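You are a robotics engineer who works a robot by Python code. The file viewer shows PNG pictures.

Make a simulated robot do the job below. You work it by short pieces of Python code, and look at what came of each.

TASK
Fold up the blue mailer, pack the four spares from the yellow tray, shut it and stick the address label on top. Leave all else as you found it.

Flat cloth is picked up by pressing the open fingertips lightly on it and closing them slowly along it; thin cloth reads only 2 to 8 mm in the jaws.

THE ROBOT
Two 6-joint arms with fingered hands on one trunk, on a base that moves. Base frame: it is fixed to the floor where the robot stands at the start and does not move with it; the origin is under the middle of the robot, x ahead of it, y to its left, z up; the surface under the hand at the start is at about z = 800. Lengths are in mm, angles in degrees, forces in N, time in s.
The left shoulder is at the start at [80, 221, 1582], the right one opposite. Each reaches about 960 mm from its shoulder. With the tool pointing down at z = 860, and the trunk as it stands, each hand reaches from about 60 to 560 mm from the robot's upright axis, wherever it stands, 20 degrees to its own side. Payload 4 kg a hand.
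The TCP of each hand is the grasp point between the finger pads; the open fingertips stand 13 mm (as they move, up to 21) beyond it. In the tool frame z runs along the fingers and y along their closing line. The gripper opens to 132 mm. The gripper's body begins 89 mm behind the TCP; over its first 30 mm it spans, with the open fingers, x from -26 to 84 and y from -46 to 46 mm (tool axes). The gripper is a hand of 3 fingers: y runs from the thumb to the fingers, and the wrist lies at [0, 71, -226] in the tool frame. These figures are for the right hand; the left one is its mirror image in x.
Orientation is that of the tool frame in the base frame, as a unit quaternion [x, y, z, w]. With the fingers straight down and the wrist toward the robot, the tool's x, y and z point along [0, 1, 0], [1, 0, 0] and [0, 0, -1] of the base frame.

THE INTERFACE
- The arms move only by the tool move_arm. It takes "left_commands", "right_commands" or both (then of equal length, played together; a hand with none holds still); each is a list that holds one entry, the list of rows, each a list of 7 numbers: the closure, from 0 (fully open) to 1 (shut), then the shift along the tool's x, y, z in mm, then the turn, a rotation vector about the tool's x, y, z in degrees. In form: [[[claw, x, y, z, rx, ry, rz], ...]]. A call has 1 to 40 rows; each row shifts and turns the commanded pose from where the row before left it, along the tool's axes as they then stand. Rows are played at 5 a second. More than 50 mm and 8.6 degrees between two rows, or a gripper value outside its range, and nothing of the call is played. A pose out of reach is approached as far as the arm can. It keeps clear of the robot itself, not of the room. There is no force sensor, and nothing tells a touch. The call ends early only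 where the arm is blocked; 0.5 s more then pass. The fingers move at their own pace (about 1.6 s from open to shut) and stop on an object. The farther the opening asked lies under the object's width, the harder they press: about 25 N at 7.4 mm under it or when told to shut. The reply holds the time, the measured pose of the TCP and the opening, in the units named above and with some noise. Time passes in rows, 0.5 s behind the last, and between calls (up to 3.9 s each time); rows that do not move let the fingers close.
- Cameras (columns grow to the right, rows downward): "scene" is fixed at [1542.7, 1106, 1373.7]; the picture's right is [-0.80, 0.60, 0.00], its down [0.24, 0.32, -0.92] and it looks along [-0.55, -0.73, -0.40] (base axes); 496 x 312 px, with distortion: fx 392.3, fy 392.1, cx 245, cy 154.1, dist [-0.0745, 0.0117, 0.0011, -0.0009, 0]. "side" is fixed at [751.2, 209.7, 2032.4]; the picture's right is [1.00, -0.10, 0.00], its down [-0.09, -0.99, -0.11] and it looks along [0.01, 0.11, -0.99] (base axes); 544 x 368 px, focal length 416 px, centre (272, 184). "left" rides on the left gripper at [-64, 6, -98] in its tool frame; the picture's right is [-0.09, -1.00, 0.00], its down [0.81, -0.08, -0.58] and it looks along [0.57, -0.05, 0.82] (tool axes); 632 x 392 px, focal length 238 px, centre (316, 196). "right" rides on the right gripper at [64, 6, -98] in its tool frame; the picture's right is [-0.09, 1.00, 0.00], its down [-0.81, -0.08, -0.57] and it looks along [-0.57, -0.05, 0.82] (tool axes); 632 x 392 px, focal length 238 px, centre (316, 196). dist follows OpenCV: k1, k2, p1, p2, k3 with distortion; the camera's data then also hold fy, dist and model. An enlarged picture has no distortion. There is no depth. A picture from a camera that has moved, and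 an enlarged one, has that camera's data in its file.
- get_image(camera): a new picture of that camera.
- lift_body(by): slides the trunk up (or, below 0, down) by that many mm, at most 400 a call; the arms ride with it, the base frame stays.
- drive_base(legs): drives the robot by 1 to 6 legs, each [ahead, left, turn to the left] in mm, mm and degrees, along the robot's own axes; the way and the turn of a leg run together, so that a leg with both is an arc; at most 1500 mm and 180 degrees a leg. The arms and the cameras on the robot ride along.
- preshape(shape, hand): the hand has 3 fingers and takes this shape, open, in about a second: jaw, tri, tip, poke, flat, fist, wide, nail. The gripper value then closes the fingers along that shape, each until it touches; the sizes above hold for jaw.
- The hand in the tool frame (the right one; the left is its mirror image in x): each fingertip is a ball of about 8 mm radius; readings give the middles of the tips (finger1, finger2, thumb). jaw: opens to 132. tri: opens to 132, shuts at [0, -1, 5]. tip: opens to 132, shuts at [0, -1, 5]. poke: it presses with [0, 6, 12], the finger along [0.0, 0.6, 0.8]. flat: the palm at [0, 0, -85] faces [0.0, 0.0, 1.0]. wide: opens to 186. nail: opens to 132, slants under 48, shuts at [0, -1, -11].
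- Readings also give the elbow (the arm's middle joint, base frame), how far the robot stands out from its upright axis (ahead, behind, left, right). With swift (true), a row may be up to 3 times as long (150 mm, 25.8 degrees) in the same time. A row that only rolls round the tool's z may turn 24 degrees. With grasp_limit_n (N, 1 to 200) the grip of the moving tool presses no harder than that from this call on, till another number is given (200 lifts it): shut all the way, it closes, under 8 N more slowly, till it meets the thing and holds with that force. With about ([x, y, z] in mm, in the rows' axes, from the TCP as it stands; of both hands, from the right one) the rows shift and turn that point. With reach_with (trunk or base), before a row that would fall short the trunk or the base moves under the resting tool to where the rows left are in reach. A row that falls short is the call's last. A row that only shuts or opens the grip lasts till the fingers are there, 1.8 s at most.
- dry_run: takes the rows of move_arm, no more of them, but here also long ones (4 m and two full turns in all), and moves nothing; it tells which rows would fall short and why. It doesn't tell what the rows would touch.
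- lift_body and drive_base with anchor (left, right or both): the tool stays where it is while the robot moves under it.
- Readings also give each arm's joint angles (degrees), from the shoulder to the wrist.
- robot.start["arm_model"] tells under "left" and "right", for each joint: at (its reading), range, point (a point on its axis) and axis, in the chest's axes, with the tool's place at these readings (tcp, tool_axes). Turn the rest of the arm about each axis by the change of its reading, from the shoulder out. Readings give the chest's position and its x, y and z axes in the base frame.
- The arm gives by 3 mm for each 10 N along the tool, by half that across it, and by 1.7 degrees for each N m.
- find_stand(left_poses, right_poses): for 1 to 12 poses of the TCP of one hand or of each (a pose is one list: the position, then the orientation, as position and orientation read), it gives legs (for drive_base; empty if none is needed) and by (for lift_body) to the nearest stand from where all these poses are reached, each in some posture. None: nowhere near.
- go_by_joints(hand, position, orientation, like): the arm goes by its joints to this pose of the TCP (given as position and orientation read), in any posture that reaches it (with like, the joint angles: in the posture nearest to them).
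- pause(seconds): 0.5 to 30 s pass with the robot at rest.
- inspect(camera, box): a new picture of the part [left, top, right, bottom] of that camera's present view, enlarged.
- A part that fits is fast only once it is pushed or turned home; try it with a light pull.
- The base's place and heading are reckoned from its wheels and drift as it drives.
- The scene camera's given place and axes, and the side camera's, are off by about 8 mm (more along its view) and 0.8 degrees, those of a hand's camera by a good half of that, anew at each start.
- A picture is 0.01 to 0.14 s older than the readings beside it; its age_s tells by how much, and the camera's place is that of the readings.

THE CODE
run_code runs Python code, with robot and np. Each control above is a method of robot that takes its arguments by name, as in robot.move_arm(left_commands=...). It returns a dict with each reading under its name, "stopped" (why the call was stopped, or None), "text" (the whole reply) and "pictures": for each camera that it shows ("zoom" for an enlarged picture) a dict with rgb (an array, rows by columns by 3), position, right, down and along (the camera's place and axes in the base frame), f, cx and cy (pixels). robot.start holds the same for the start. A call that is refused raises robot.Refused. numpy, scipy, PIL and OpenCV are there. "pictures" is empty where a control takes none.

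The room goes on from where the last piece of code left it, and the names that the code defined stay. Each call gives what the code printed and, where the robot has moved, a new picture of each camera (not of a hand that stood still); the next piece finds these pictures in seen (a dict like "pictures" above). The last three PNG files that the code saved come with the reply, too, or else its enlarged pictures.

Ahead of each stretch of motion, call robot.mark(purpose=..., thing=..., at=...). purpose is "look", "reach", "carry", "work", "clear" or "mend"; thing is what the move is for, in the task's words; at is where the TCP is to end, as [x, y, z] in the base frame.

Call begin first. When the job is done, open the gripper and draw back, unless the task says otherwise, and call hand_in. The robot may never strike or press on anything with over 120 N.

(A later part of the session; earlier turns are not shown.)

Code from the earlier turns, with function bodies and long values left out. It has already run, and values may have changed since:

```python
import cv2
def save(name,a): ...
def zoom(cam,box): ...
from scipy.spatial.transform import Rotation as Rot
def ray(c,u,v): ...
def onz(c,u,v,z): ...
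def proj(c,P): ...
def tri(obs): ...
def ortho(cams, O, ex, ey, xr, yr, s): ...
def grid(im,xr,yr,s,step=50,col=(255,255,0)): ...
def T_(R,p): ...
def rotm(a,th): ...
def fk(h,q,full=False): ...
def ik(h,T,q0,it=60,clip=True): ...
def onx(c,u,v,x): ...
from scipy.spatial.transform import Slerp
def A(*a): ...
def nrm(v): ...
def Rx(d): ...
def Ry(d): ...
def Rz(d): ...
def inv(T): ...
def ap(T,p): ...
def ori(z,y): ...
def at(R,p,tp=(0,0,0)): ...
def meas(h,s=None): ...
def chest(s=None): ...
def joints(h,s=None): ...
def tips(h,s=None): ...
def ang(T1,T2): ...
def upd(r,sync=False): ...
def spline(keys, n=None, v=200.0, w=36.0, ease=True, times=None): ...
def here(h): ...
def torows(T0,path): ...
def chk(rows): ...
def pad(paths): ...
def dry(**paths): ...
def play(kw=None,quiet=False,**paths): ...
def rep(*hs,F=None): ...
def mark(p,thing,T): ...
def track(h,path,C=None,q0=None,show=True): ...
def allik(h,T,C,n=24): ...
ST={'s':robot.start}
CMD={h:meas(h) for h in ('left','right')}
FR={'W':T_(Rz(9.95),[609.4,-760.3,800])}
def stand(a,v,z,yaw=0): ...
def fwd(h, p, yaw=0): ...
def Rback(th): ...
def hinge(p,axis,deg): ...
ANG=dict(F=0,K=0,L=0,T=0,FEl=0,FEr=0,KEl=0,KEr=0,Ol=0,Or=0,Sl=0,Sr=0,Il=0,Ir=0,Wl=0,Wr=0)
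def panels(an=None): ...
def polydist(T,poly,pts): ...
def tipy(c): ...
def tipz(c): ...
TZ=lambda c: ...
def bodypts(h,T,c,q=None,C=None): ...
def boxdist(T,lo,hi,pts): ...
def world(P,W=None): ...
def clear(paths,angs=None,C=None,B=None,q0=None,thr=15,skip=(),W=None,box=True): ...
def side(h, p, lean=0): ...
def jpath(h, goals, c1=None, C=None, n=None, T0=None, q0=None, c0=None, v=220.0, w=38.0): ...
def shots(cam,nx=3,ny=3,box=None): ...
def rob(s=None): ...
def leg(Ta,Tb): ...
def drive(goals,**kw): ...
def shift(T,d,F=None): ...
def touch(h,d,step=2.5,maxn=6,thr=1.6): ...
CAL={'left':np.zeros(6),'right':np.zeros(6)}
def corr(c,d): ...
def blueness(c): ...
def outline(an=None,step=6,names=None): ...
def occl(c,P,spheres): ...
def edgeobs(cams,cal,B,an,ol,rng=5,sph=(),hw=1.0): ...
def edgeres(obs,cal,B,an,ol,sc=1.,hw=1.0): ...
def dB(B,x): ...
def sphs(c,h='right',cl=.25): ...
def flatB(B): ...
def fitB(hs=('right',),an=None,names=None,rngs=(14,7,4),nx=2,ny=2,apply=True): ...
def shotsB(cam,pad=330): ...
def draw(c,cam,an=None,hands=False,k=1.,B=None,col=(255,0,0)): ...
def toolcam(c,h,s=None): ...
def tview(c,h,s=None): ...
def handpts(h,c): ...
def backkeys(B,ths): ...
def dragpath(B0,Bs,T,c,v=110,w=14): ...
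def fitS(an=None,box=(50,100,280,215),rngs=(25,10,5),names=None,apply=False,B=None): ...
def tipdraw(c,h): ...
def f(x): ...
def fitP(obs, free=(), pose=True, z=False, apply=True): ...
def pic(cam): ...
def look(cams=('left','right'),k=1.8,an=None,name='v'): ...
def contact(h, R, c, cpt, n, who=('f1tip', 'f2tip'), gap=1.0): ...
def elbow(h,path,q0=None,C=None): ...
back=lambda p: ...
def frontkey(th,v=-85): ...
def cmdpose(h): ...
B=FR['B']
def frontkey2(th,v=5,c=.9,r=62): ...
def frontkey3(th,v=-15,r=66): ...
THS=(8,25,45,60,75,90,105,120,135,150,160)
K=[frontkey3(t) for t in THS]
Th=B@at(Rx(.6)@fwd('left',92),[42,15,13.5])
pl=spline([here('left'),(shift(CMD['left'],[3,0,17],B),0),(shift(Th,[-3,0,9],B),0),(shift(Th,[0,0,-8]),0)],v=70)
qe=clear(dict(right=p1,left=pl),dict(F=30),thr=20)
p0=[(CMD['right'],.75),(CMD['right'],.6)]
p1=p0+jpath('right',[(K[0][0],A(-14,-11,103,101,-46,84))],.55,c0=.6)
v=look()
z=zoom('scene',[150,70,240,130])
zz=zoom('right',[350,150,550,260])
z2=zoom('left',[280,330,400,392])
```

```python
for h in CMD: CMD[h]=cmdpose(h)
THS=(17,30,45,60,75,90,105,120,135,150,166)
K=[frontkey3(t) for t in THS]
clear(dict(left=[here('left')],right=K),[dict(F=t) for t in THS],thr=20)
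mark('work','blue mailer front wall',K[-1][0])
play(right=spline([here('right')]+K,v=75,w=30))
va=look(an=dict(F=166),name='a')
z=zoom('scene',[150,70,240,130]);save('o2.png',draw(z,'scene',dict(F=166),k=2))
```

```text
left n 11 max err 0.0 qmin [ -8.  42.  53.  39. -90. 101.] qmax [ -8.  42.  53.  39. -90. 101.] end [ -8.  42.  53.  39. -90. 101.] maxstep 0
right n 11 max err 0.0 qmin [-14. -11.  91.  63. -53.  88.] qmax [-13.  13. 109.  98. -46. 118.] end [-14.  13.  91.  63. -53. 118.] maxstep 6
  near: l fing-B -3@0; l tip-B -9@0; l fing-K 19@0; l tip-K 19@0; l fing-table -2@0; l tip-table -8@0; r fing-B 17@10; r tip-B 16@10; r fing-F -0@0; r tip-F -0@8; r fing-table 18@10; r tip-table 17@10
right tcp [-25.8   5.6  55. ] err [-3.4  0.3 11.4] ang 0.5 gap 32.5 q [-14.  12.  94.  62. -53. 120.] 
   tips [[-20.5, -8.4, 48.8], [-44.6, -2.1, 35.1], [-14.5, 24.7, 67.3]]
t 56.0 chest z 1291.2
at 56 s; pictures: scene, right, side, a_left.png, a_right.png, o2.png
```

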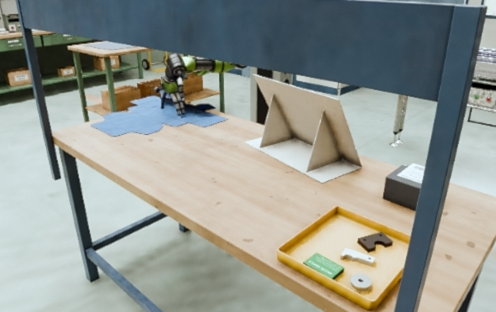

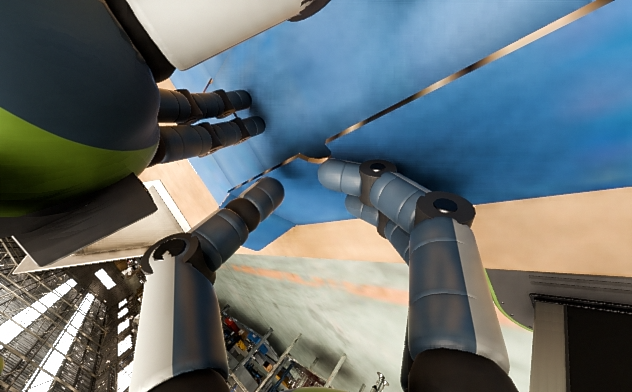

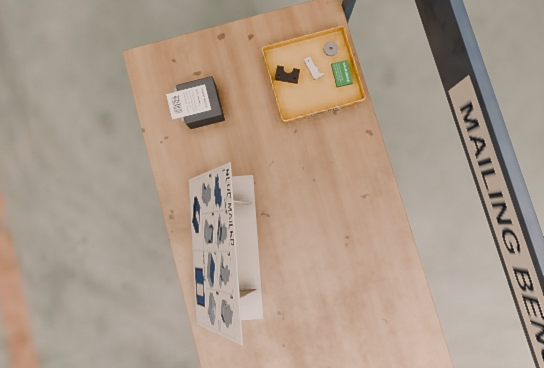

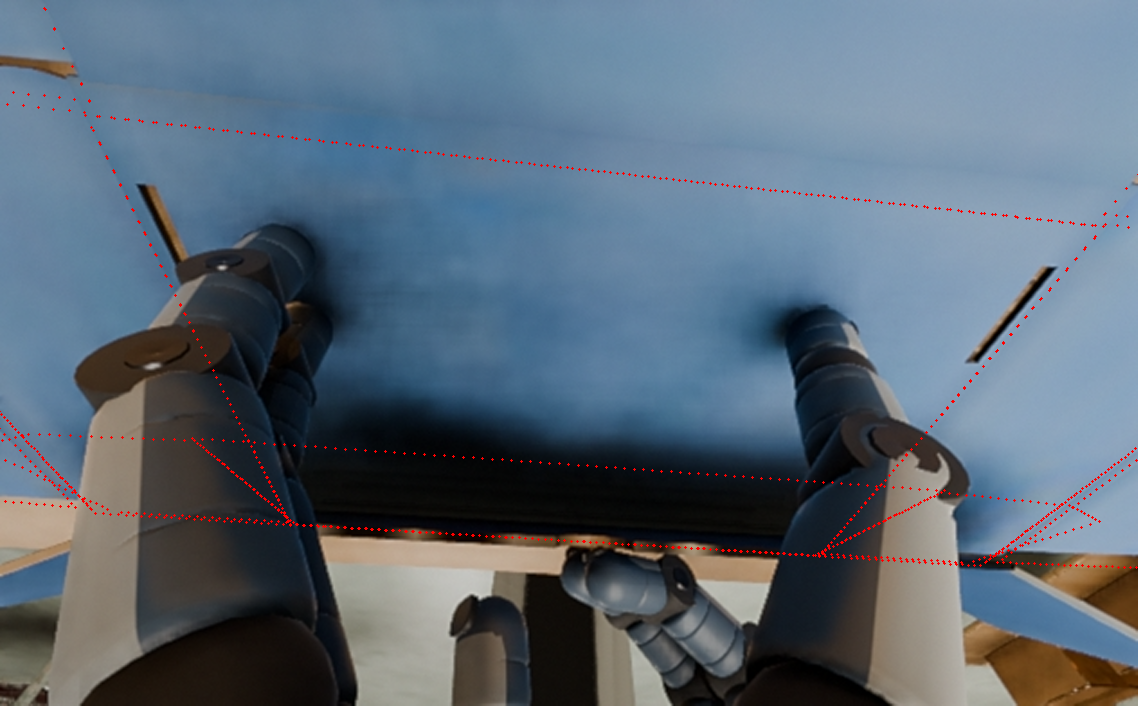

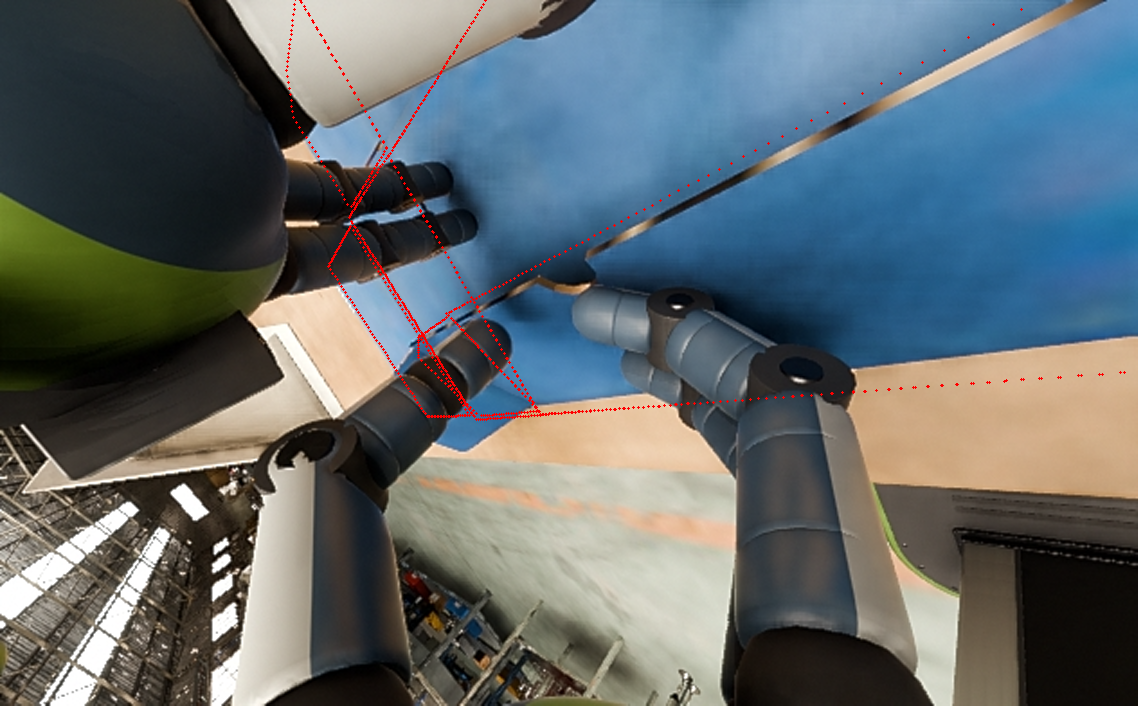

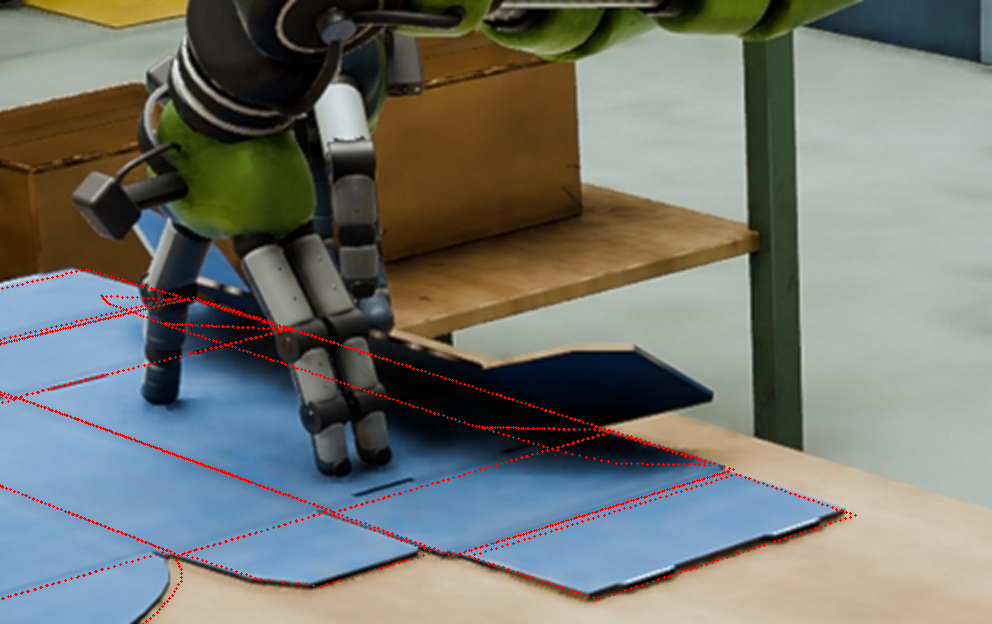

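```python
k=1.8
obs=[(va['left'],'left',A(*uv)/k,'B',p) for uv,p in [((147,184),(59.5,118.4,1)),((1048,267),(59.5,-118.4,1)),((973,361),(26,-118.4,1)),((76,70),(83.7,122.5,1))]]
obs+=[(va['right'],'right',A(590,256)/k,'F',(-163.5,-10.5,0)),(va['right'],'right',A(537,279)/k,'F',(-163.5,10.5,0)),(z,'scene',A(636,347)/2,'FEl',(-146,198.5)),(z,'scene',A(712,396)/2,'FEl',(-86,197))]
ANG['F']=150;fitP(obs,free=['F','FEl']);B=FR['B']
THS=(140,120,100,80,60,45)
K=[frontkey3(t) for t in THS]
play(right=spline([here('right')]+K,v=90,w=30))
v=look(an=dict(F=60,FEl=0))
z=zoom('scene',[150,70,240,130]);save('o2.png',draw(z,'scene',dict(F=60,FEl=0),k=2))
```

```text
fitP d [ 9.4 -1.6  0.8 -0. ] {'F': 144.7, 'FEl': -25.0} res [0.8 1.1 0.9 1.  0.9 0.8 0.9 0.8]
box in W [128.8 145.6   0.8] yaw 0.7
right tcp [-137.1    5.7   70.1] err [ 1.   1.6 -0.3] ang 0.2 gap 51.2 q [-13.  -7. 108.  89. -48.  98.] 
   tips [[-134.1, -13.0, 40.6], [-154.9, -0.8, 39.5], [-126.0, 25.3, 95.4]]
t 58.5 chest z 1290.7
at 58 s; pictures: scene, right, side, v_left.png, v_right.png, o2.png
```

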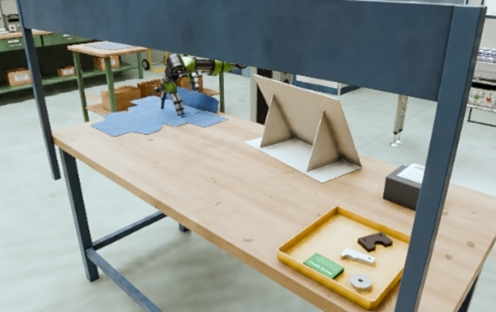

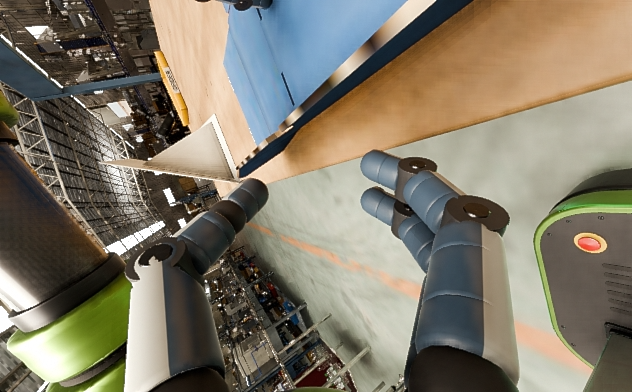

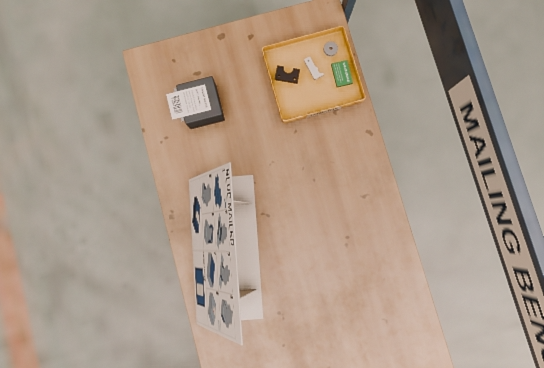

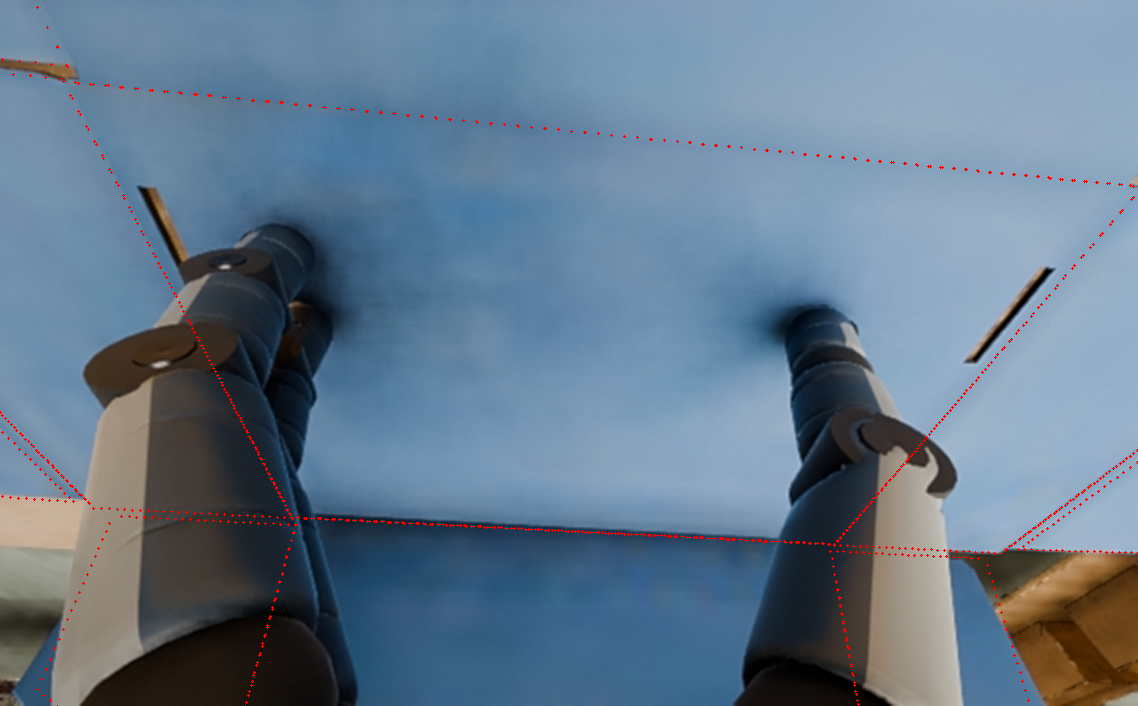

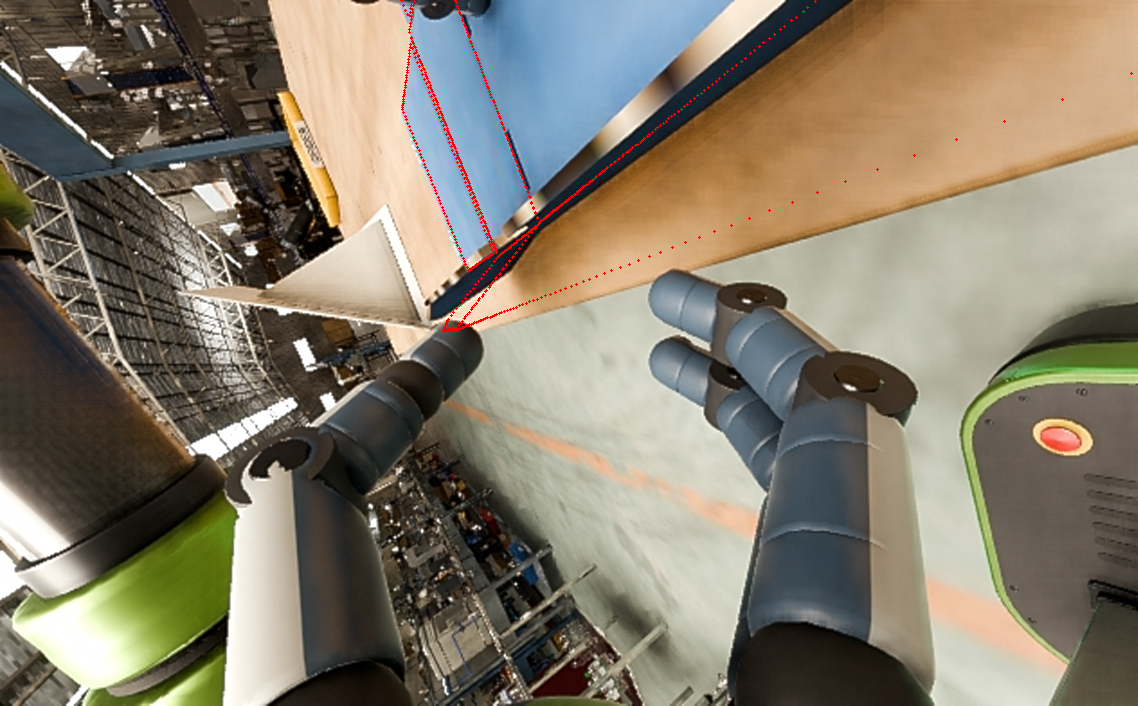

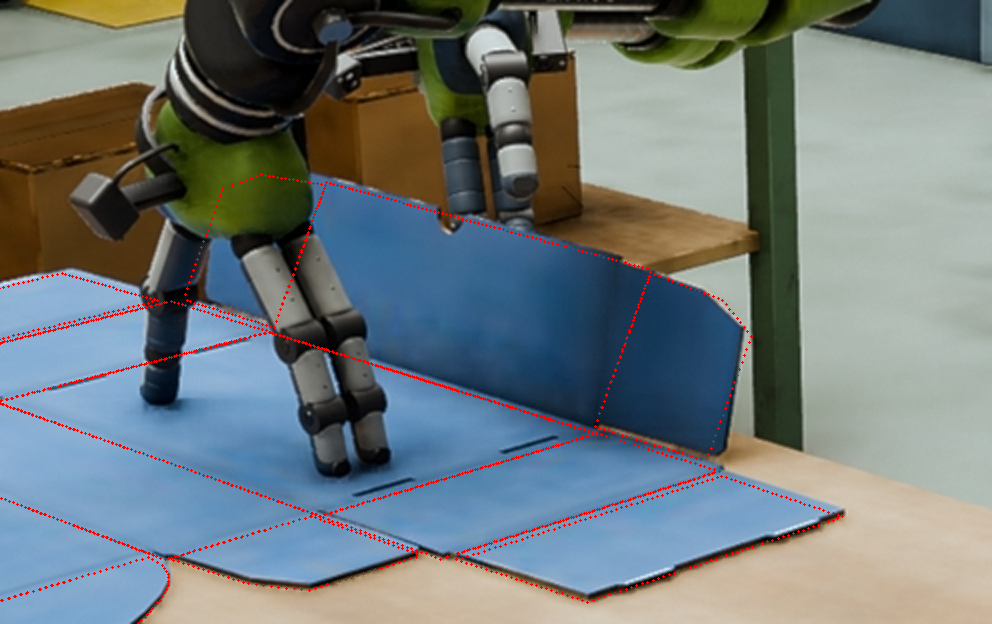

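```python
zs=zoom('scene',[190,90,230,120]);save('o.png',cv2.resize(zs['rgb'],None,fx=2,fy=2,interpolation=cv2.INTER_CUBIC))
zr=zoom('right',[225,95,345,190]);save('o2.png',cv2.resize(zr['rgb'],None,fx=1.6,fy=1.6,interpolation=cv2.INTER_CUBIC))
obs=[(z,'scene',A(622,257)/2,'F',(-163.5,122.5)),(z,'scene',A(744,328)/2,'FEl',(-146,198.5)),(z,'scene',A(726,452)/2,'FEl',(-86,197)),(z,'scene',A(440,212)/2,'F',(-163.5,-10.5)),(z,'scene',A(461,219)/2,'F',(-163.5,10.5)),(z,'scene',A(208,300)/2,'FEr',(-86,-197))]
ANG['F']=75;fitP(obs,free=['F','FEl','FEr'],pose=False)
save('o3.png',draw(v['right'],'right',k=1.8))
```

```text
fitP d [0. 0. 0. 0.] {'F': 75.4, 'FEl': -11.1, 'FEr': -11.2} res [2.2 1.5 2.9 2.  1.4 0.3]
box in W [128.8 145.6   0.8] yaw 0.7
at 58 s; pictures: o.png, o2.png, o3.png
```

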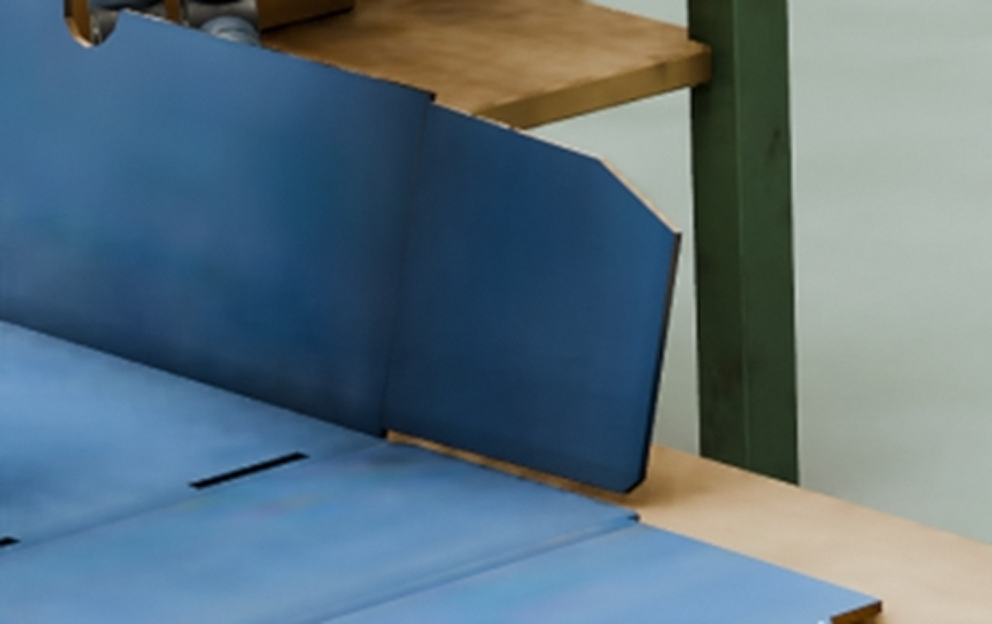

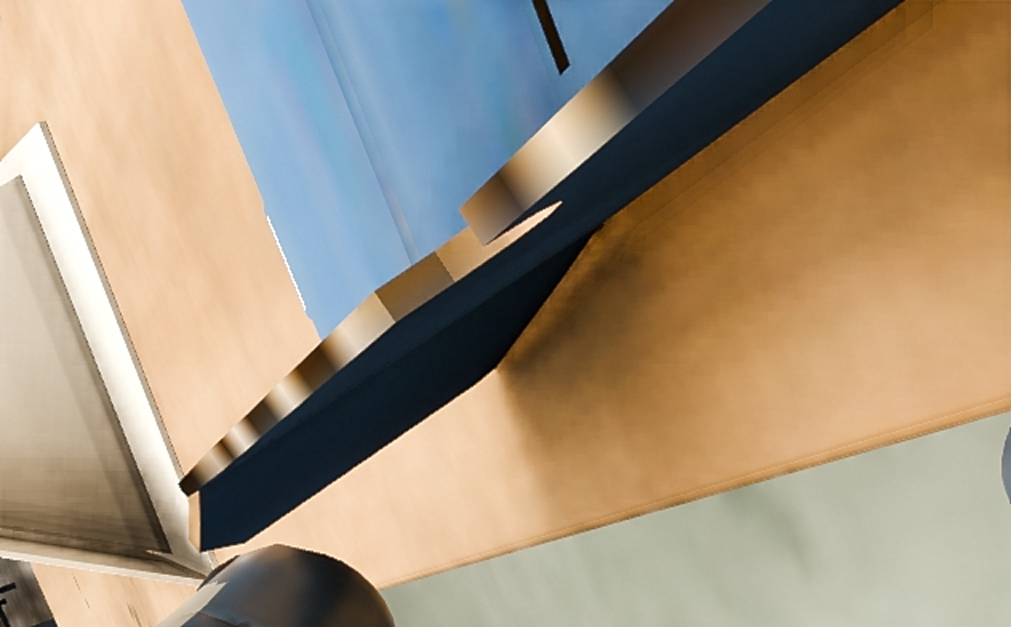

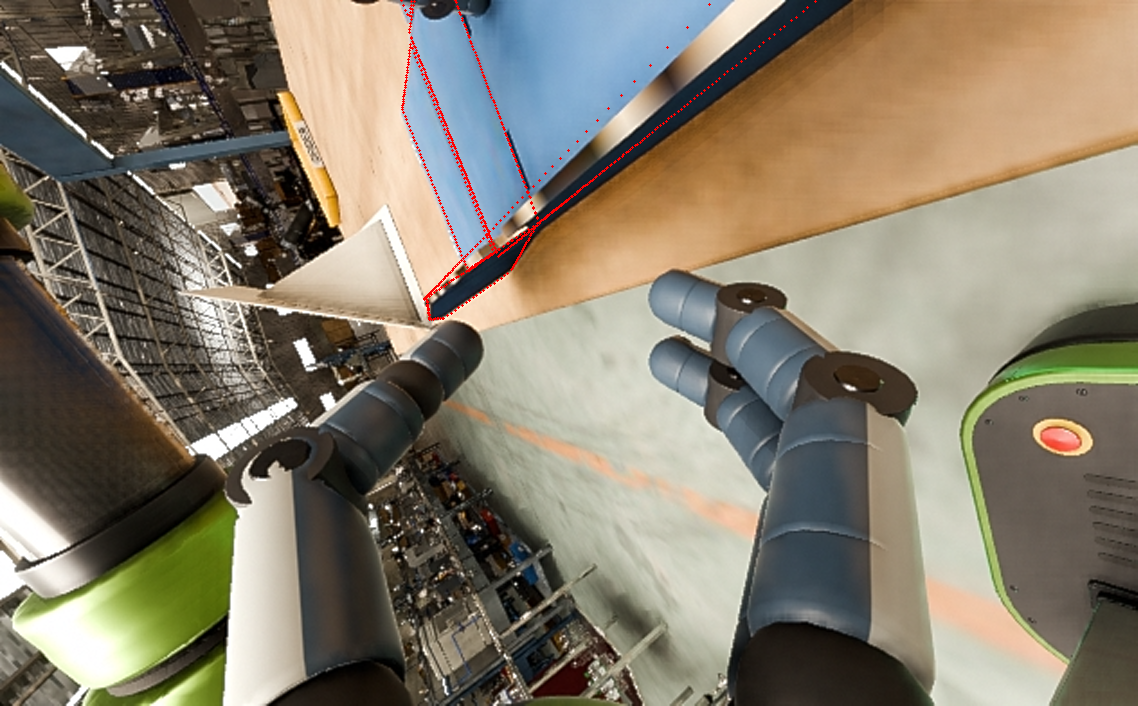

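```python
ANG.update(F=74,FEl=-11,FEr=-11)
def backkey(Bx,th,yaw=0):
    p=np.interp(th,[0,60,110,145],[28,32,42,55]);c=np.interp(th,[55,105],[0,.9]);lean=np.interp(th,[50,90,145],[0,12,12])
    r=np.interp(th,[55,105],[100,64]);v=np.interp(th,[0,40,90,130],[-124,-103,-95,-80])
    R=Rz(yaw)@side('right',p,lean);t=np.radians(th);n=A(-np.sin(t),0,np.cos(t))
    P,N=handpts('right',c);tp=P[['tip' in k for k in N]];d=(tp[:,:3]@R.T)@n+tp[:,3]
    w=np.interp(th,[70,110],[0,1]);m=R@((1-w)*tp[2,:3]+w*tp[:,:3].mean(0))
    return (Bx@T_(R,A(82+r*np.cos(t),v,r*np.sin(t))-n*(1+d.max())-(m-n*(m@n))),c)
Bk=FR['W']@T_(np.eye(3),[129,78,.8])
THS=[-9,0,15,30,45,60,75,90,105,120,133,145]
K=[backkey(Bk,t) for t in THS]
Hh=Bk@at(Rx(3.3)@fwd('left',43),[-38,25,14])
for ar,vr,yw,zz in ((-290,-100,20,1270),(-260,-170,30,1270),(-220,-230,38,1290),(-180,-260,42,1290),(-250,-120,25,1290)):
    C=stand(ar,vr,zz,yw);s=[q for q in allik('right',K[0][0],C,10) if q[4]<0];sl=[q for q in allik('left',Hh,C,8) if q[4]<0];print('==',ar,vr,yw,zz,s,sl)
    if not s or not sl: continue
    clear(dict(right=K,left=[(Hh,0)]),[dict(K=max(0,t),F=50,FEl=0,FEr=0,L=-max(0,t-130)*1.4) for t in THS],C=C,B=Bk,q0=dict(right=s[0],left=sl[0]),thr=14)
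```

```text
== -290 -100 20 1270 [array([ 24.,  18.,  49.,  99., -98.,  68.])] [array([-11., -24., 130.,  46., -73.,  62.])]
right n 12 max err 0.0 qmin [  1. -10.  49.  67. -98.  68.] qmax [ 24.  18. 125. 100. -77. 108.] end [  1. -10. 125.  67. -77. 108.] maxstep 11
left n 12 max err 0.0 qmin [-11. -24. 130.  46. -73.  62.] qmax [-11. -24. 130.  46. -73.  62.] end [-11. -24. 130.  46. -73.  62.] maxstep 0
  near: l fing-B 1@0; l tip-B -3@0; l body-F 2@0; l fing-F 10@0; l cam-L 1@11; l fing-table 3@0; l tip-table -1@0; r fing-K -1@8; r tip-K -0@7; r fing-KEr -8@7; r tip-KEr 0@7; r fing-L -11@7; r tip-L -0@4; r body-Wr -27@7; r fing-Wr -11@4; r tip-Wr -0@1; r wrist-Wr -4@8
== -260 -170 30 1270 [array([ 29.,   6.,  65., 102., -93.,  72.])] [array([ -5., -19., 127.,  53., -86.,  53.])]
right n 12 max err 0.0 qmin [ -2. -16.  65.  60. -93.  72.] qmax [ 29.   6. 130. 102. -66. 113.] end [ -2. -16. 130.  60. -66. 113.] maxstep 10
left n 12 max err 0.0 qmin [ -5. -19. 127.  53. -86.  53.] qmax [ -5. -19. 127.  53. -86.  53.] end [ -5. -19. 127.  53. -86.  53.] maxstep 0
  near: l fing-B 1@0; l tip-B -3@0; l body-F 2@0; l fing-F 10@0; l cam-L 1@11; l fing-table 3@0; l tip-table -1@0; r fing-K -1@8; r tip-K -0@7; r fing-KEr -8@7; r tip-KEr 0@7; r fing-L -11@7; r tip-L -0@4; r body-Wr -27@7; r fing-Wr -11@4; r tip-Wr -0@1; r wrist-Wr -4@8
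== -220 -230 38 1290 [array([ 31.,  -2.,  71., 104., -88.,  68.])] [array([  1., -15., 120.,  56., -95.,  43.])]
right n 12 max err 0.0 qmin [ -9. -21.  71.  52. -88.  68.] qmax [ 31.  -2. 130. 104. -52. 117.] end [ -9. -21. 130.  52. -52. 117.] maxstep 10
left n 12 max err 0.0 qmin [  1. -15. 120.  56. -95.  43.] qmax [  1. -15. 120.  56. -95.  43.] end [  1. -15. 120.  56. -95.  43.] maxstep 0
  near: l fing-B 1@0; l tip-B -3@0; l body-F 2@0; l fing-F 10@0; l cam-L 1@11; l fing-table 3@0; l tip-table -1@0; r fing-K -1@8; r tip-K -0@7; r fing-KEr -8@7; r tip-KEr 0@7; r fing-L -11@7; r tip-L -0@4; r body-Wr -27@7; r fing-Wr -11@4; r tip-Wr -0@1; r wrist-Wr -4@8
== -180 -260 42 1290 [array([ 31.,  -9.,  78., 105., -84.,  67.])] [array([   5.,  -14.,  119.,   58., -102.,   39.])]
right n 12 max err 0.0 qmin [-17. -25.  78.  42. -84.  67.] qmax [ 31.  -9. 132. 105. -43. 127.] end [-17. -24. 132.  42. -43. 127.] maxstep 13
left n 12 max err 0.0 qmin [   5.  -14.  119.   58. -102.   39.] qmax [   5.  -14.  119.   58. -102.   39.] end [   5.  -14.  119.   58. -102.   39.] maxstep 0
  near: l fing-B 1@0; l tip-B -3@0; l body-F 2@0; l fing-F 10@0; l cam-L 1@11; l fing-table 3@0; l tip-table -1@0; r fing-K -1@8; r tip-K -0@7; r fing-KEr -8@7; r tip-KEr 0@7; r fing-L -11@7; r tip-L -0@4; r body-Wr -27@7; r fing-Wr -11@4; r tip-Wr -0@1; r wrist-Wr -4@8
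== -250 -120 25 1290 [array([ 29.,   9.,  58.,  99., -98.,  68.])] [array([-10., -27., 129.,  50., -75.,  54.])]
right n 12 max err 0.0 qmin [  1. -19.  58.  65. -98.  68.] qmax [ 29.   9. 129. 100. -70. 105.] end [  1. -19. 129.  65. -70. 105.] maxstep 10
left n 12 max err 0.0 qmin [-10. -27. 129.  50. -75.  54.] qmax [-10. -27. 129.  50. -75.  54.] end [-10. -27. 129.  50. -75.  54.] maxstep 0
  near: l fing-B 1@0; l tip-B -3@0; l body-F 2@0; l fing-F 10@0; l cam-L 1@11; l fing-table 3@0; l tip-table -1@0; r fing-K -1@8; r tip-K -0@7; r fing-KEr -8@7; r tip-KEr 0@7; r fing-L -11@7; r tip-L -0@4; r body-Wr -27@7; r fing-Wr -11@4; r tip-Wr -0@1; r wrist-Wr -4@8
at 58 s; pictures: none, as the robot has not moved
```

```python
def backkey(Bx,th):
    f=lambda xs,ys:np.interp(th,xs,ys)
    p=f([0,60,110,145],[26,28,42,55]);c=f([50,95],[0,.85]);lean=f([30,60,80,95,120,145],[0,-12,-16,-10,6,12]);yaw=f([20,70,100,145],[0,8,8,0])
    r=f([45,95],[98,64]);v=f([0,40,90,130],[-124,-105,-97,-80])
    R=Rz(yaw)@side('right',p,lean);t=np.radians(th);n=A(-np.sin(t),0,np.cos(t))
    P,N=handpts('right',c);tp=P[['tip' in k for k in N]];d=(tp[:,:3]@R.T)@n+tp[:,3]
    w=f([70,110],[0,1]);m=R@((1-w)*tp[2,:3]+w*tp[:,:3].mean(0))
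    return (Bx@T_(R,A(82+r*np.cos(t),v,r*np.sin(t))-n*(1+d.max())-(m-n*(m@n))),c)
K=[backkey(Bk,t) for t in THS]
Cf=stand(-260,-170,1275,30)
for i,t in enumerate(THS):
    P,N=bodypts('right',*K[i]);o=[]
    for k_,(T,poly) in panels(dict(K=max(0,t),F=50,L=-max(0,t-130)*1.4)).items():
        d=polydist(Bk@T,poly,P[:,:3])-P[:,3]-1
        if d.min()<8:o.append('%s-%s %.0f'%(k_,N[d.argmin()],d.min()))
    print(t,o,world(P)['table'].min().round())
qs,_=track('right',K,Cf,A(29,6,65,102,-93,72));print(qs.round(0))
D=Cf@inv(chest());back=lambda p:[(inv(D)@T,c) for T,c in p]
dry(left=back([(Hh,0)]),right=back([(shift(K[0][0],[0,-80,60],Bk),0)]+K));
```

```text
-9 [] 38.0
0 ['L-thtip 4', 'Wr-th -5'] 38.0
15 ['L-thtip 0', 'Wr-th -6'] 34.0
30 ['L-th -1', 'Wr-th -7'] 44.0
45 ['L-th -1', 'Wr-th -5'] 60.0
60 ['K-thtip 2', 'L-th -2', 'Wr-th -4'] 68.0
75 ['K-thtip 6', 'L-thtip 6', 'KEr-f2tip -0', 'Or-f2tip 6', 'Wr-th 7'] 55.0
90 ['K-f2tip 0', 'KEr-f2 0'] 46.0
105 ['K-f2tip -0', 'KEr-f2 1'] 52.0
120 ['K-f2tip -0', 'KEr-f2 1'] 52.0
133 ['K-f2tip 0', 'KEr-f2 3'] 47.0
145 ['K-f2tip -0', 'L-f2 6', 'KEr-f2 4', 'Wr-f2 8'] 40.0
right n 12 max err 0.0 qmin [ -2. -16.  61.  60. -94.  69.] qmax [ 29.   7. 129. 104. -66. 115.] end [ -2. -16. 129.  60. -66. 112.] maxstep 10
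[[ 29.   7.  61. 103. -94.  69.]
 [ 29.   6.  65. 104. -93.  72.]
 [ 28.   4.  73. 103. -91.  77.]
 [ 27.   3.  79. 103. -90.  82.]
 [ 26.   1.  85. 102. -89.  92.]
 [ 24.  -1.  91. 102. -88. 102.]
 [ 21.  -1.  98.  97. -87. 112.]
 [ 18.  -1. 104.  92. -84. 115.]
 [ 14.  -5. 112.  86. -82. 112.]
 [  9. -10. 121.  78. -76. 107.]
 [  3. -13. 126.  69. -71. 109.]
 [ -2. -16. 129.  60. -66. 112.]]
DRY: every row is in reach
left fingertips at the last pose, as now bent (base frame): [[542.0, -544.0, 840.0], [527.0, -537.0, 822.0], [482.0, -680.0, 823.0]]
right fingertips at the last pose, as now bent (base frame): [[551.0, -760.0, 858.0], [529.0, -753.0, 852.0], [551.0, -702.0, 894.0]]
at 58 s; pictures: scene, side
```

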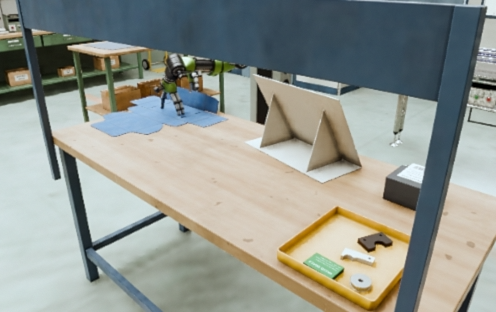

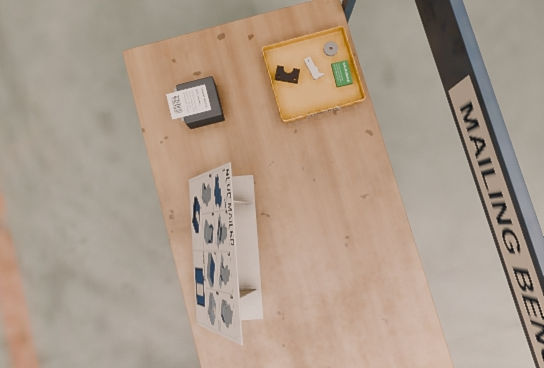

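```python
for h in CMD: CMD[h]=cmdpose(h)
B=FR['B'];Bk=FR['W']@T_(np.eye(3),[129,80,B[2,3]-800])
D=stand(-260,-170,chest()[2,3],30)@inv(stand(*(inv(FR['W'])@rob())[:2,3],chest()[2,3],ST['s']['robot x, y, heading'][2]-9.95))
Twr=inv(D)@Bk@at(side('right',50),[195,-235,150],[0,-74,4])
Twl=inv(D)@Bk@at(fwd('left',68),[-45,25,125])
print((inv(FR['W'])@Twr)[:3,3],(inv(FR['W'])@Twl)[:3,3])
pd=dragpath(B,[Bk],shift(CMD['left'],[0,0,-1]),0,v=70)
pr=jpath('right',[shift(CMD['right'],[-25,-60,45],B),Twr],0.)
Te=pd[-1][0]
pl=spline([(Te,0),(shift(Te,[-3,0,50],B),0),(shift(Te,[-45,10,112],B),0),(Twl,0)],v=170,w=30)
print(len(pd),len(pr),len(pl))
clear(dict(left=pd+pl,right=pr),B=Bk,thr=30);elbow('right',pr);elbow('left',pd+pl);dry(left=pd+pl,right=pr);
```

```text
[ -42.3 -229.5  106.3] [-88.8 167.2 125.8]
7 12 13
left n 20 max err 19.8 qmin [ -14.    3.   48.   39. -115.   95.] qmax [ -8.  45. 133.  54. -85. 119.] end [  -8.    3.  133.   54. -115.   95.] maxstep 9
right n 20 max err 0.0 qmin [ -11.  -11.  107.   86. -105.  100.] qmax [ 42.   8. 119.  88. -49. 113.] end [  42.    8.  107.   86. -105.  113.] maxstep 7
  near: l fing-B -4@0; l tip-B -9@3; l tip-F 28@15; l tip-FEl 29@15; l fing-K 27@6; l tip-K 27@6; l fing-Ol -3@0; l tip-Ol -9@0; l fing-table -3@0; l tip-table -9@0; r tip-F 30@0
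  right elbow min |y| when behind: None
  left elbow min |y| when behind: None
DRY: left hand would fall short: row 18, 19 (row 18: joint 5 at its end (1 is at the shoulder); short by 23.0 mm and 4.0 degrees; the last pose is in reach with the trunk moved by 50.0 mm; with reach_with the robot looks for a place from which the rows are in reach)
left fingertips at the last pose, as now bent (base frame): [[536.0, -538.0, 926.0], [515.0, -531.0, 917.0], [474.0, -674.0, 922.0]]
right fingertips at the last pose, as now bent (base frame): [[616.0, -1011.0, 881.0], [593.0, -1003.0, 881.0], [622.0, -959.0, 925.0]]
at 58 s; pictures: scene, side
```

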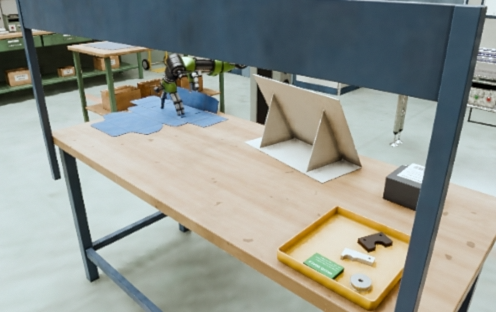

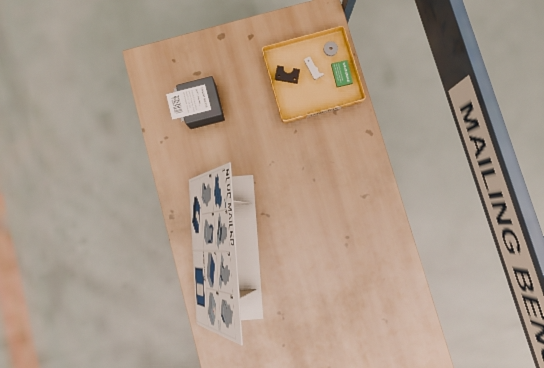

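```python
Twl=inv(D)@Bk@at(fwd('left',56,12),[-45,25,122])
pl=spline([(Te,0),(shift(Te,[-3,0,50],B),0),(T_(Slerp([0,1],Rot.from_matrix([Te[:3,:3],Twl[:3,:3]]))(.45).as_matrix(),shift(Te,[-55,15,110],B)[:3,3]),0),(Twl,0)],v=170,w=30)
clear(dict(left=pd+pl,right=pr),B=Bk,thr=30)
r=dry(left=pd+pl,right=pr)
assert 'every row' in r['text']
mark('carry','blue mailer',Te)
play(left=pd,right=pr[:len(pd)],quiet=True)
mark('clear','blue mailer',Twl)
play(left=pl,right=pr[len(pd):])
FR['B']=Bk
v=look()
z=zoom('scene',[140,70,230,130]);save('o2.png',draw(z,'scene',k=2))
```

```text
left n 20 max err 0.0 qmin [ -14.   -9.   48.   39. -102.   90.] qmax [ -8.  45. 140.  45. -85. 109.] end [-10.  -9. 140.  45. -99.  90.] maxstep 12
right n 20 max err 0.0 qmin [ -11.  -11.  107.   86. -105.  100.] qmax [ 42.   8. 119.  88. -49. 113.] end [  42.    8.  107.   86. -105.  113.] maxstep 7
  near: l fing-B -4@0; l tip-B -9@3; l fing-F 28@15; l tip-F 24@15; l fing-FEl 30@15; l tip-FEl 25@15; l fing-K 27@6; l tip-K 27@6; l fing-Ol -3@0; l tip-Ol -9@0; l fing-table -3@0; l tip-table -9@0; r tip-F 30@0
DRY: every row is in reach
left fingertips at the last pose, as now bent (base frame): [[521.0, -532.0, 925.0], [502.0, -529.0, 912.0], [489.0, -678.0, 920.0]]
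right fingertips at the last pose, as now bent (base frame): [[616.0, -1011.0, 881.0], [593.0, -1003.0, 881.0], [622.0, -959.0, 925.0]]
left tcp [-215.7   22.1  122.2] err [ 1.6 -2.1  0.2] ang 0.3 gap 131.5 q [-11.  -9. 140.  44. -99.  90.] 
   tips [[-179.3, 88.6, 125.1], [-199.6, 93.4, 111.4], [-238.7, -50.2, 118.7]]
right tcp [-173.6 -372.3  105.5] err [1.9 0.8 0. ] ang 0.2 gap 131.8 q [  43.    8.  107.   86. -106.  113.] 
   tips [[-191.1, -424.6, 53.5], [-211.3, -411.8, 54.1], [-142.3, -321.2, 150.9]]
t 65.1 chest z 1290.4
at 65 s; pictures: scene, right, left, side, v_left.png, v_right.png, o2.png
```

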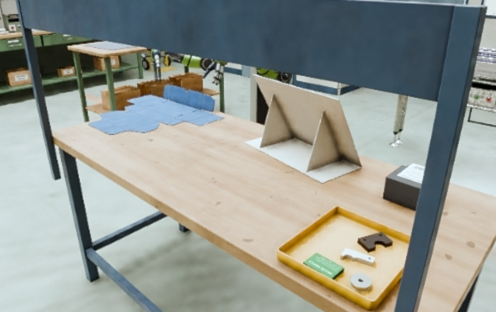

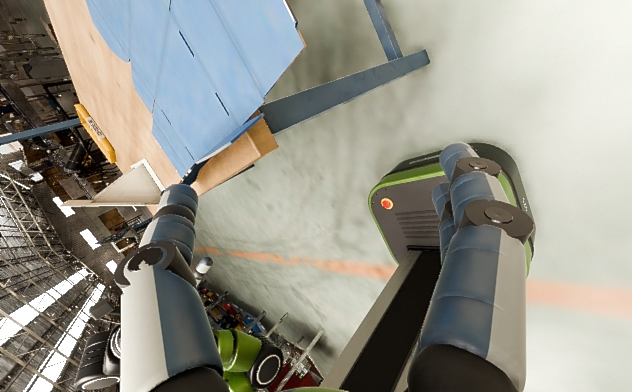

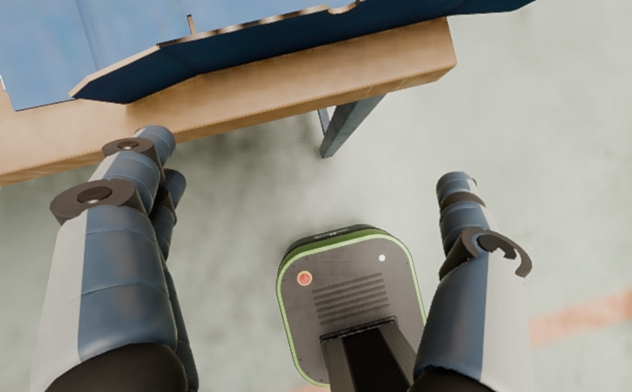

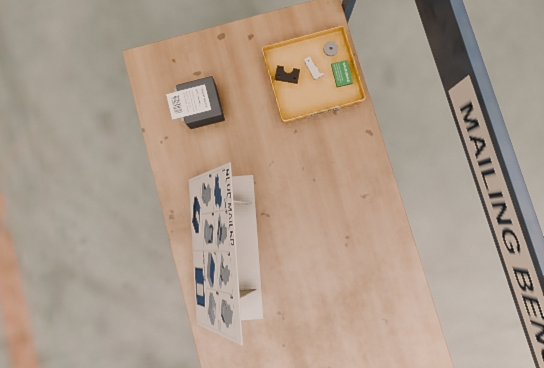

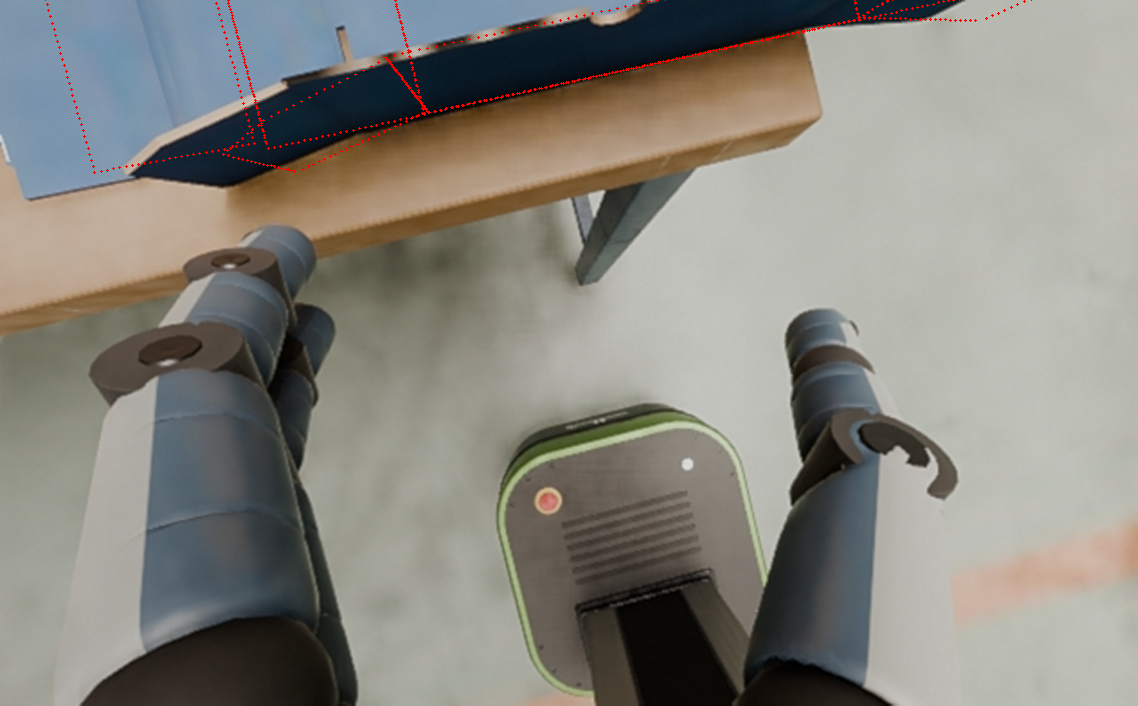

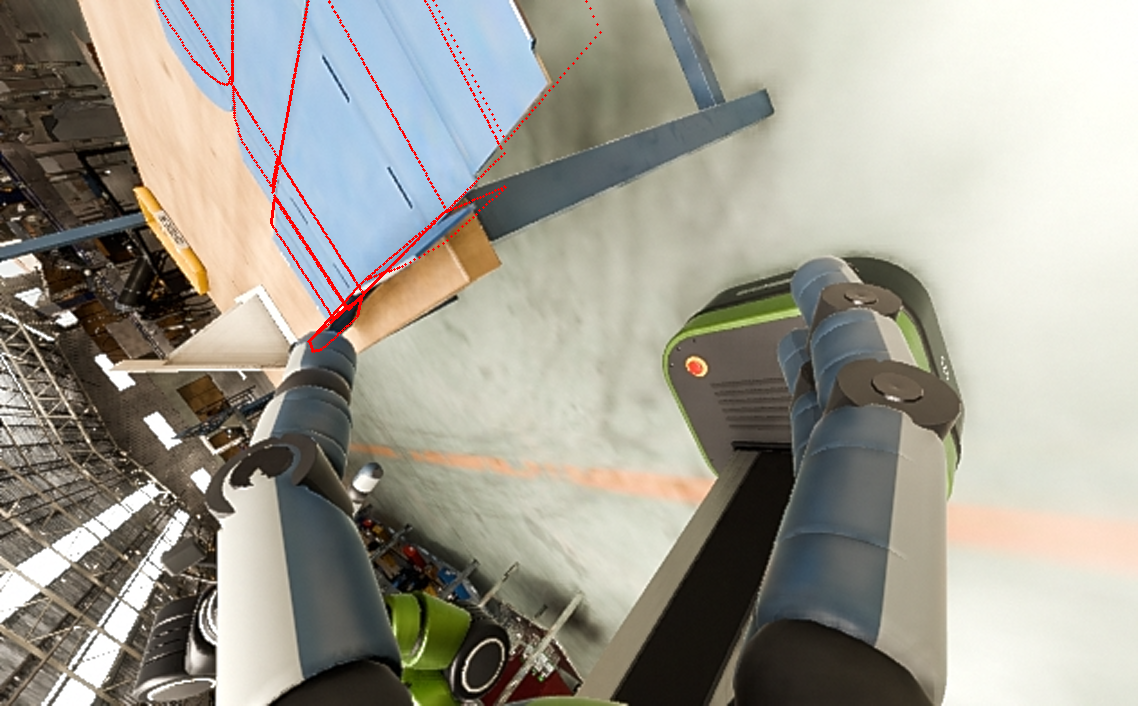

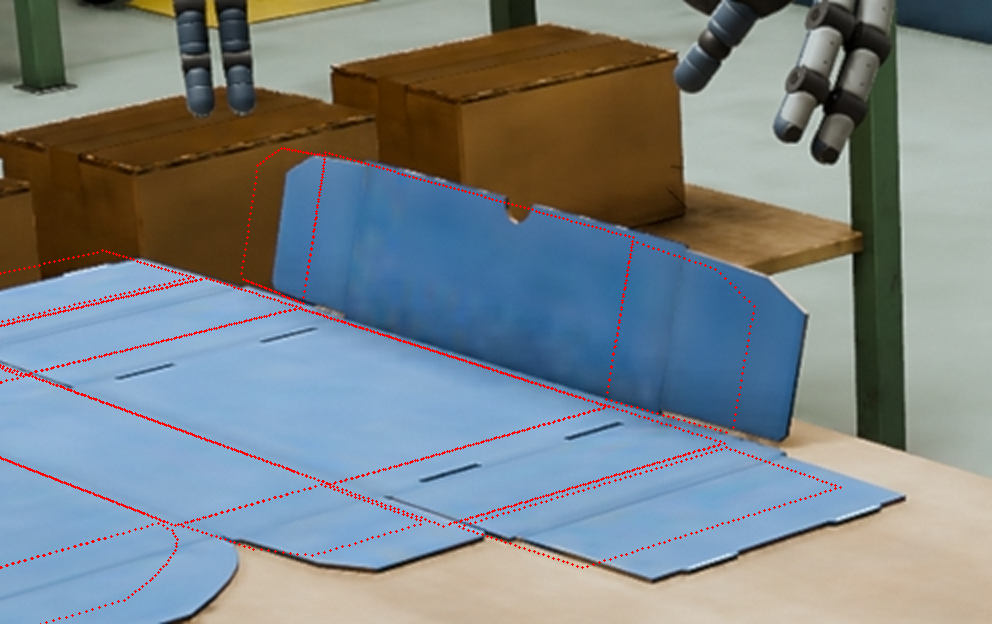

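```python
obs=[(v['left'],'left',A(*uv)/1.8,k_,p) for uv,k_,p in [((341,27),'B',(-26,118.4,1)),((27,198),'Il',(-75.5,295,1)),((285,80),'F',(-163.5,122.5)),((590,14),'F',(-163.5,10.5)),((128,171),'FEl',(-146,198.5))]]
obs+=[(v['right'],'right',A(*uv)/1.8,k_,p) for uv,k_,p in [((322,56),'B',(59.5,-118.4,1)),((349,100),'B',(26,-118.4,1)),((388,167),'B',(-26,-118.4,1)),((411,206),'B',(-59.5,-118.4,1))]]
fitP(obs,free=['F','FEl'])
G=stand(-260,-150,800,30);G[2,3]=0
D=G@inv(rob())
# the base's corners against the bench leg on the way
for f in np.linspace(0,1,5):
    l=np.array(leg(rob(),G))*f;t=np.radians(l[2])+1e-6;V=np.array([[np.sin(t),-(1-np.cos(t))],[1-np.cos(t),np.sin(t)]])/t
    T=rob()@T_(Rz(l[2]),np.r_[V@l[:2],0]);Dm=T@inv(rob())
    print(ap(inv(FR['W'])@T,A([275,245,0],[275,-245,0]))[:,:2].round().tolist())
    clear({h:[(Dm@CMD[h],0)] for h in CMD},C=Dm@chest(),thr=35)
print('leg foot',(ap(inv(FR['W']),onz(corr(v['right'],CAL['right']),480/1.8,240/1.8,0))), ap(inv(FR['W']),onz(corr(v['left'],CAL['left']),587/1.8,284/1.8,0)))
```

```text
fitP d [-2.6 36.3  0.6  0. ] {'F': 75.9, 'FEl': -8.4} res [0.7 0.9 0.3 1.2 0.7 0.4 0.5 0.6 0.6]
box in W [126.4 116.3   0.8] yaw 0.6
[[-248.0, 347.0], [-251.0, -143.0]]
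left n 1 max err 0.0 qmin [-10.  -9. 140.  45. -99.  90.] qmax [-10.  -9. 140.  45. -99.  90.] end [-10.  -9. 140.  45. -99.  90.] maxstep 0
right n 1 max err 0.0 qmin [  42.    8.  107.   86. -105.  113.] qmax [  42.    8.  107.   86. -105.  113.] end [  42.    8.  107.   86. -105.  113.] maxstep 0
  near: 
[[-230.0, 305.0], [-168.0, -181.0]]
left n 1 max err 0.0 qmin [-10.  -9. 140.  45. -99.  90.] qmax [-10.  -9. 140.  45. -99.  90.] end [-10.  -9. 140.  45. -99.  90.] maxstep 0
right n 1 max err 0.0 qmin [  42.    8.  107.   86. -105.  113.] qmax [  42.    8.  107.   86. -105.  113.] end [  42.    8.  107.   86. -105.  113.] maxstep 0
  near: 
[[-206.0, 266.0], [-80.0, -207.0]]
left n 1 max err 0.0 qmin [-10.  -9. 140.  45. -99.  90.] qmax [-10.  -9. 140.  45. -99.  90.] end [-10.  -9. 140.  45. -99.  90.] maxstep 0
right n 1 max err 0.0 qmin [  42.    8.  107.   86. -105.  113.] qmax [  42.    8.  107.   86. -105.  113.] end [  42.    8.  107.   86. -105.  113.] maxstep 0
  near: 
[[-177.0, 231.0], [10.0, -222.0]]
left n 1 max err 0.0 qmin [-10.  -9. 140.  45. -99.  90.] qmax [-10.  -9. 140.  45. -99.  90.] end [-10.  -9. 140.  45. -99.  90.] maxstep 0
right n 1 max err 0.0 qmin [  42.    8.  107.   86. -105.  113.] qmax [  42.    8.  107.   86. -105.  113.] end [  42.    8.  107.   86. -105.  113.] maxstep 0
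  near: l fing-F 28@0; l tip-F 23@0
[[-144.0, 200.0], [101.0, -225.0]]
left n 1 max err 0.0 qmin [-10.  -9. 140.  45. -99.  90.] qmax [-10.  -9. 140.  45. -99.  90.] end [-10.  -9. 140.  45. -99.  90.] maxstep 0
right n 1 max err 0.0 qmin [  42.    8.  107.   86. -105.  113.] qmax [  42.    8.  107.   86. -105.  113.] end [  42.    8.  107.   86. -105.  113.] maxstep 0
  near: 
leg foot [ 165.2 1119.3 -800. ] [  26.4   37.  -800. ]
at 65 s; pictures: none, as the robot has not moved
```

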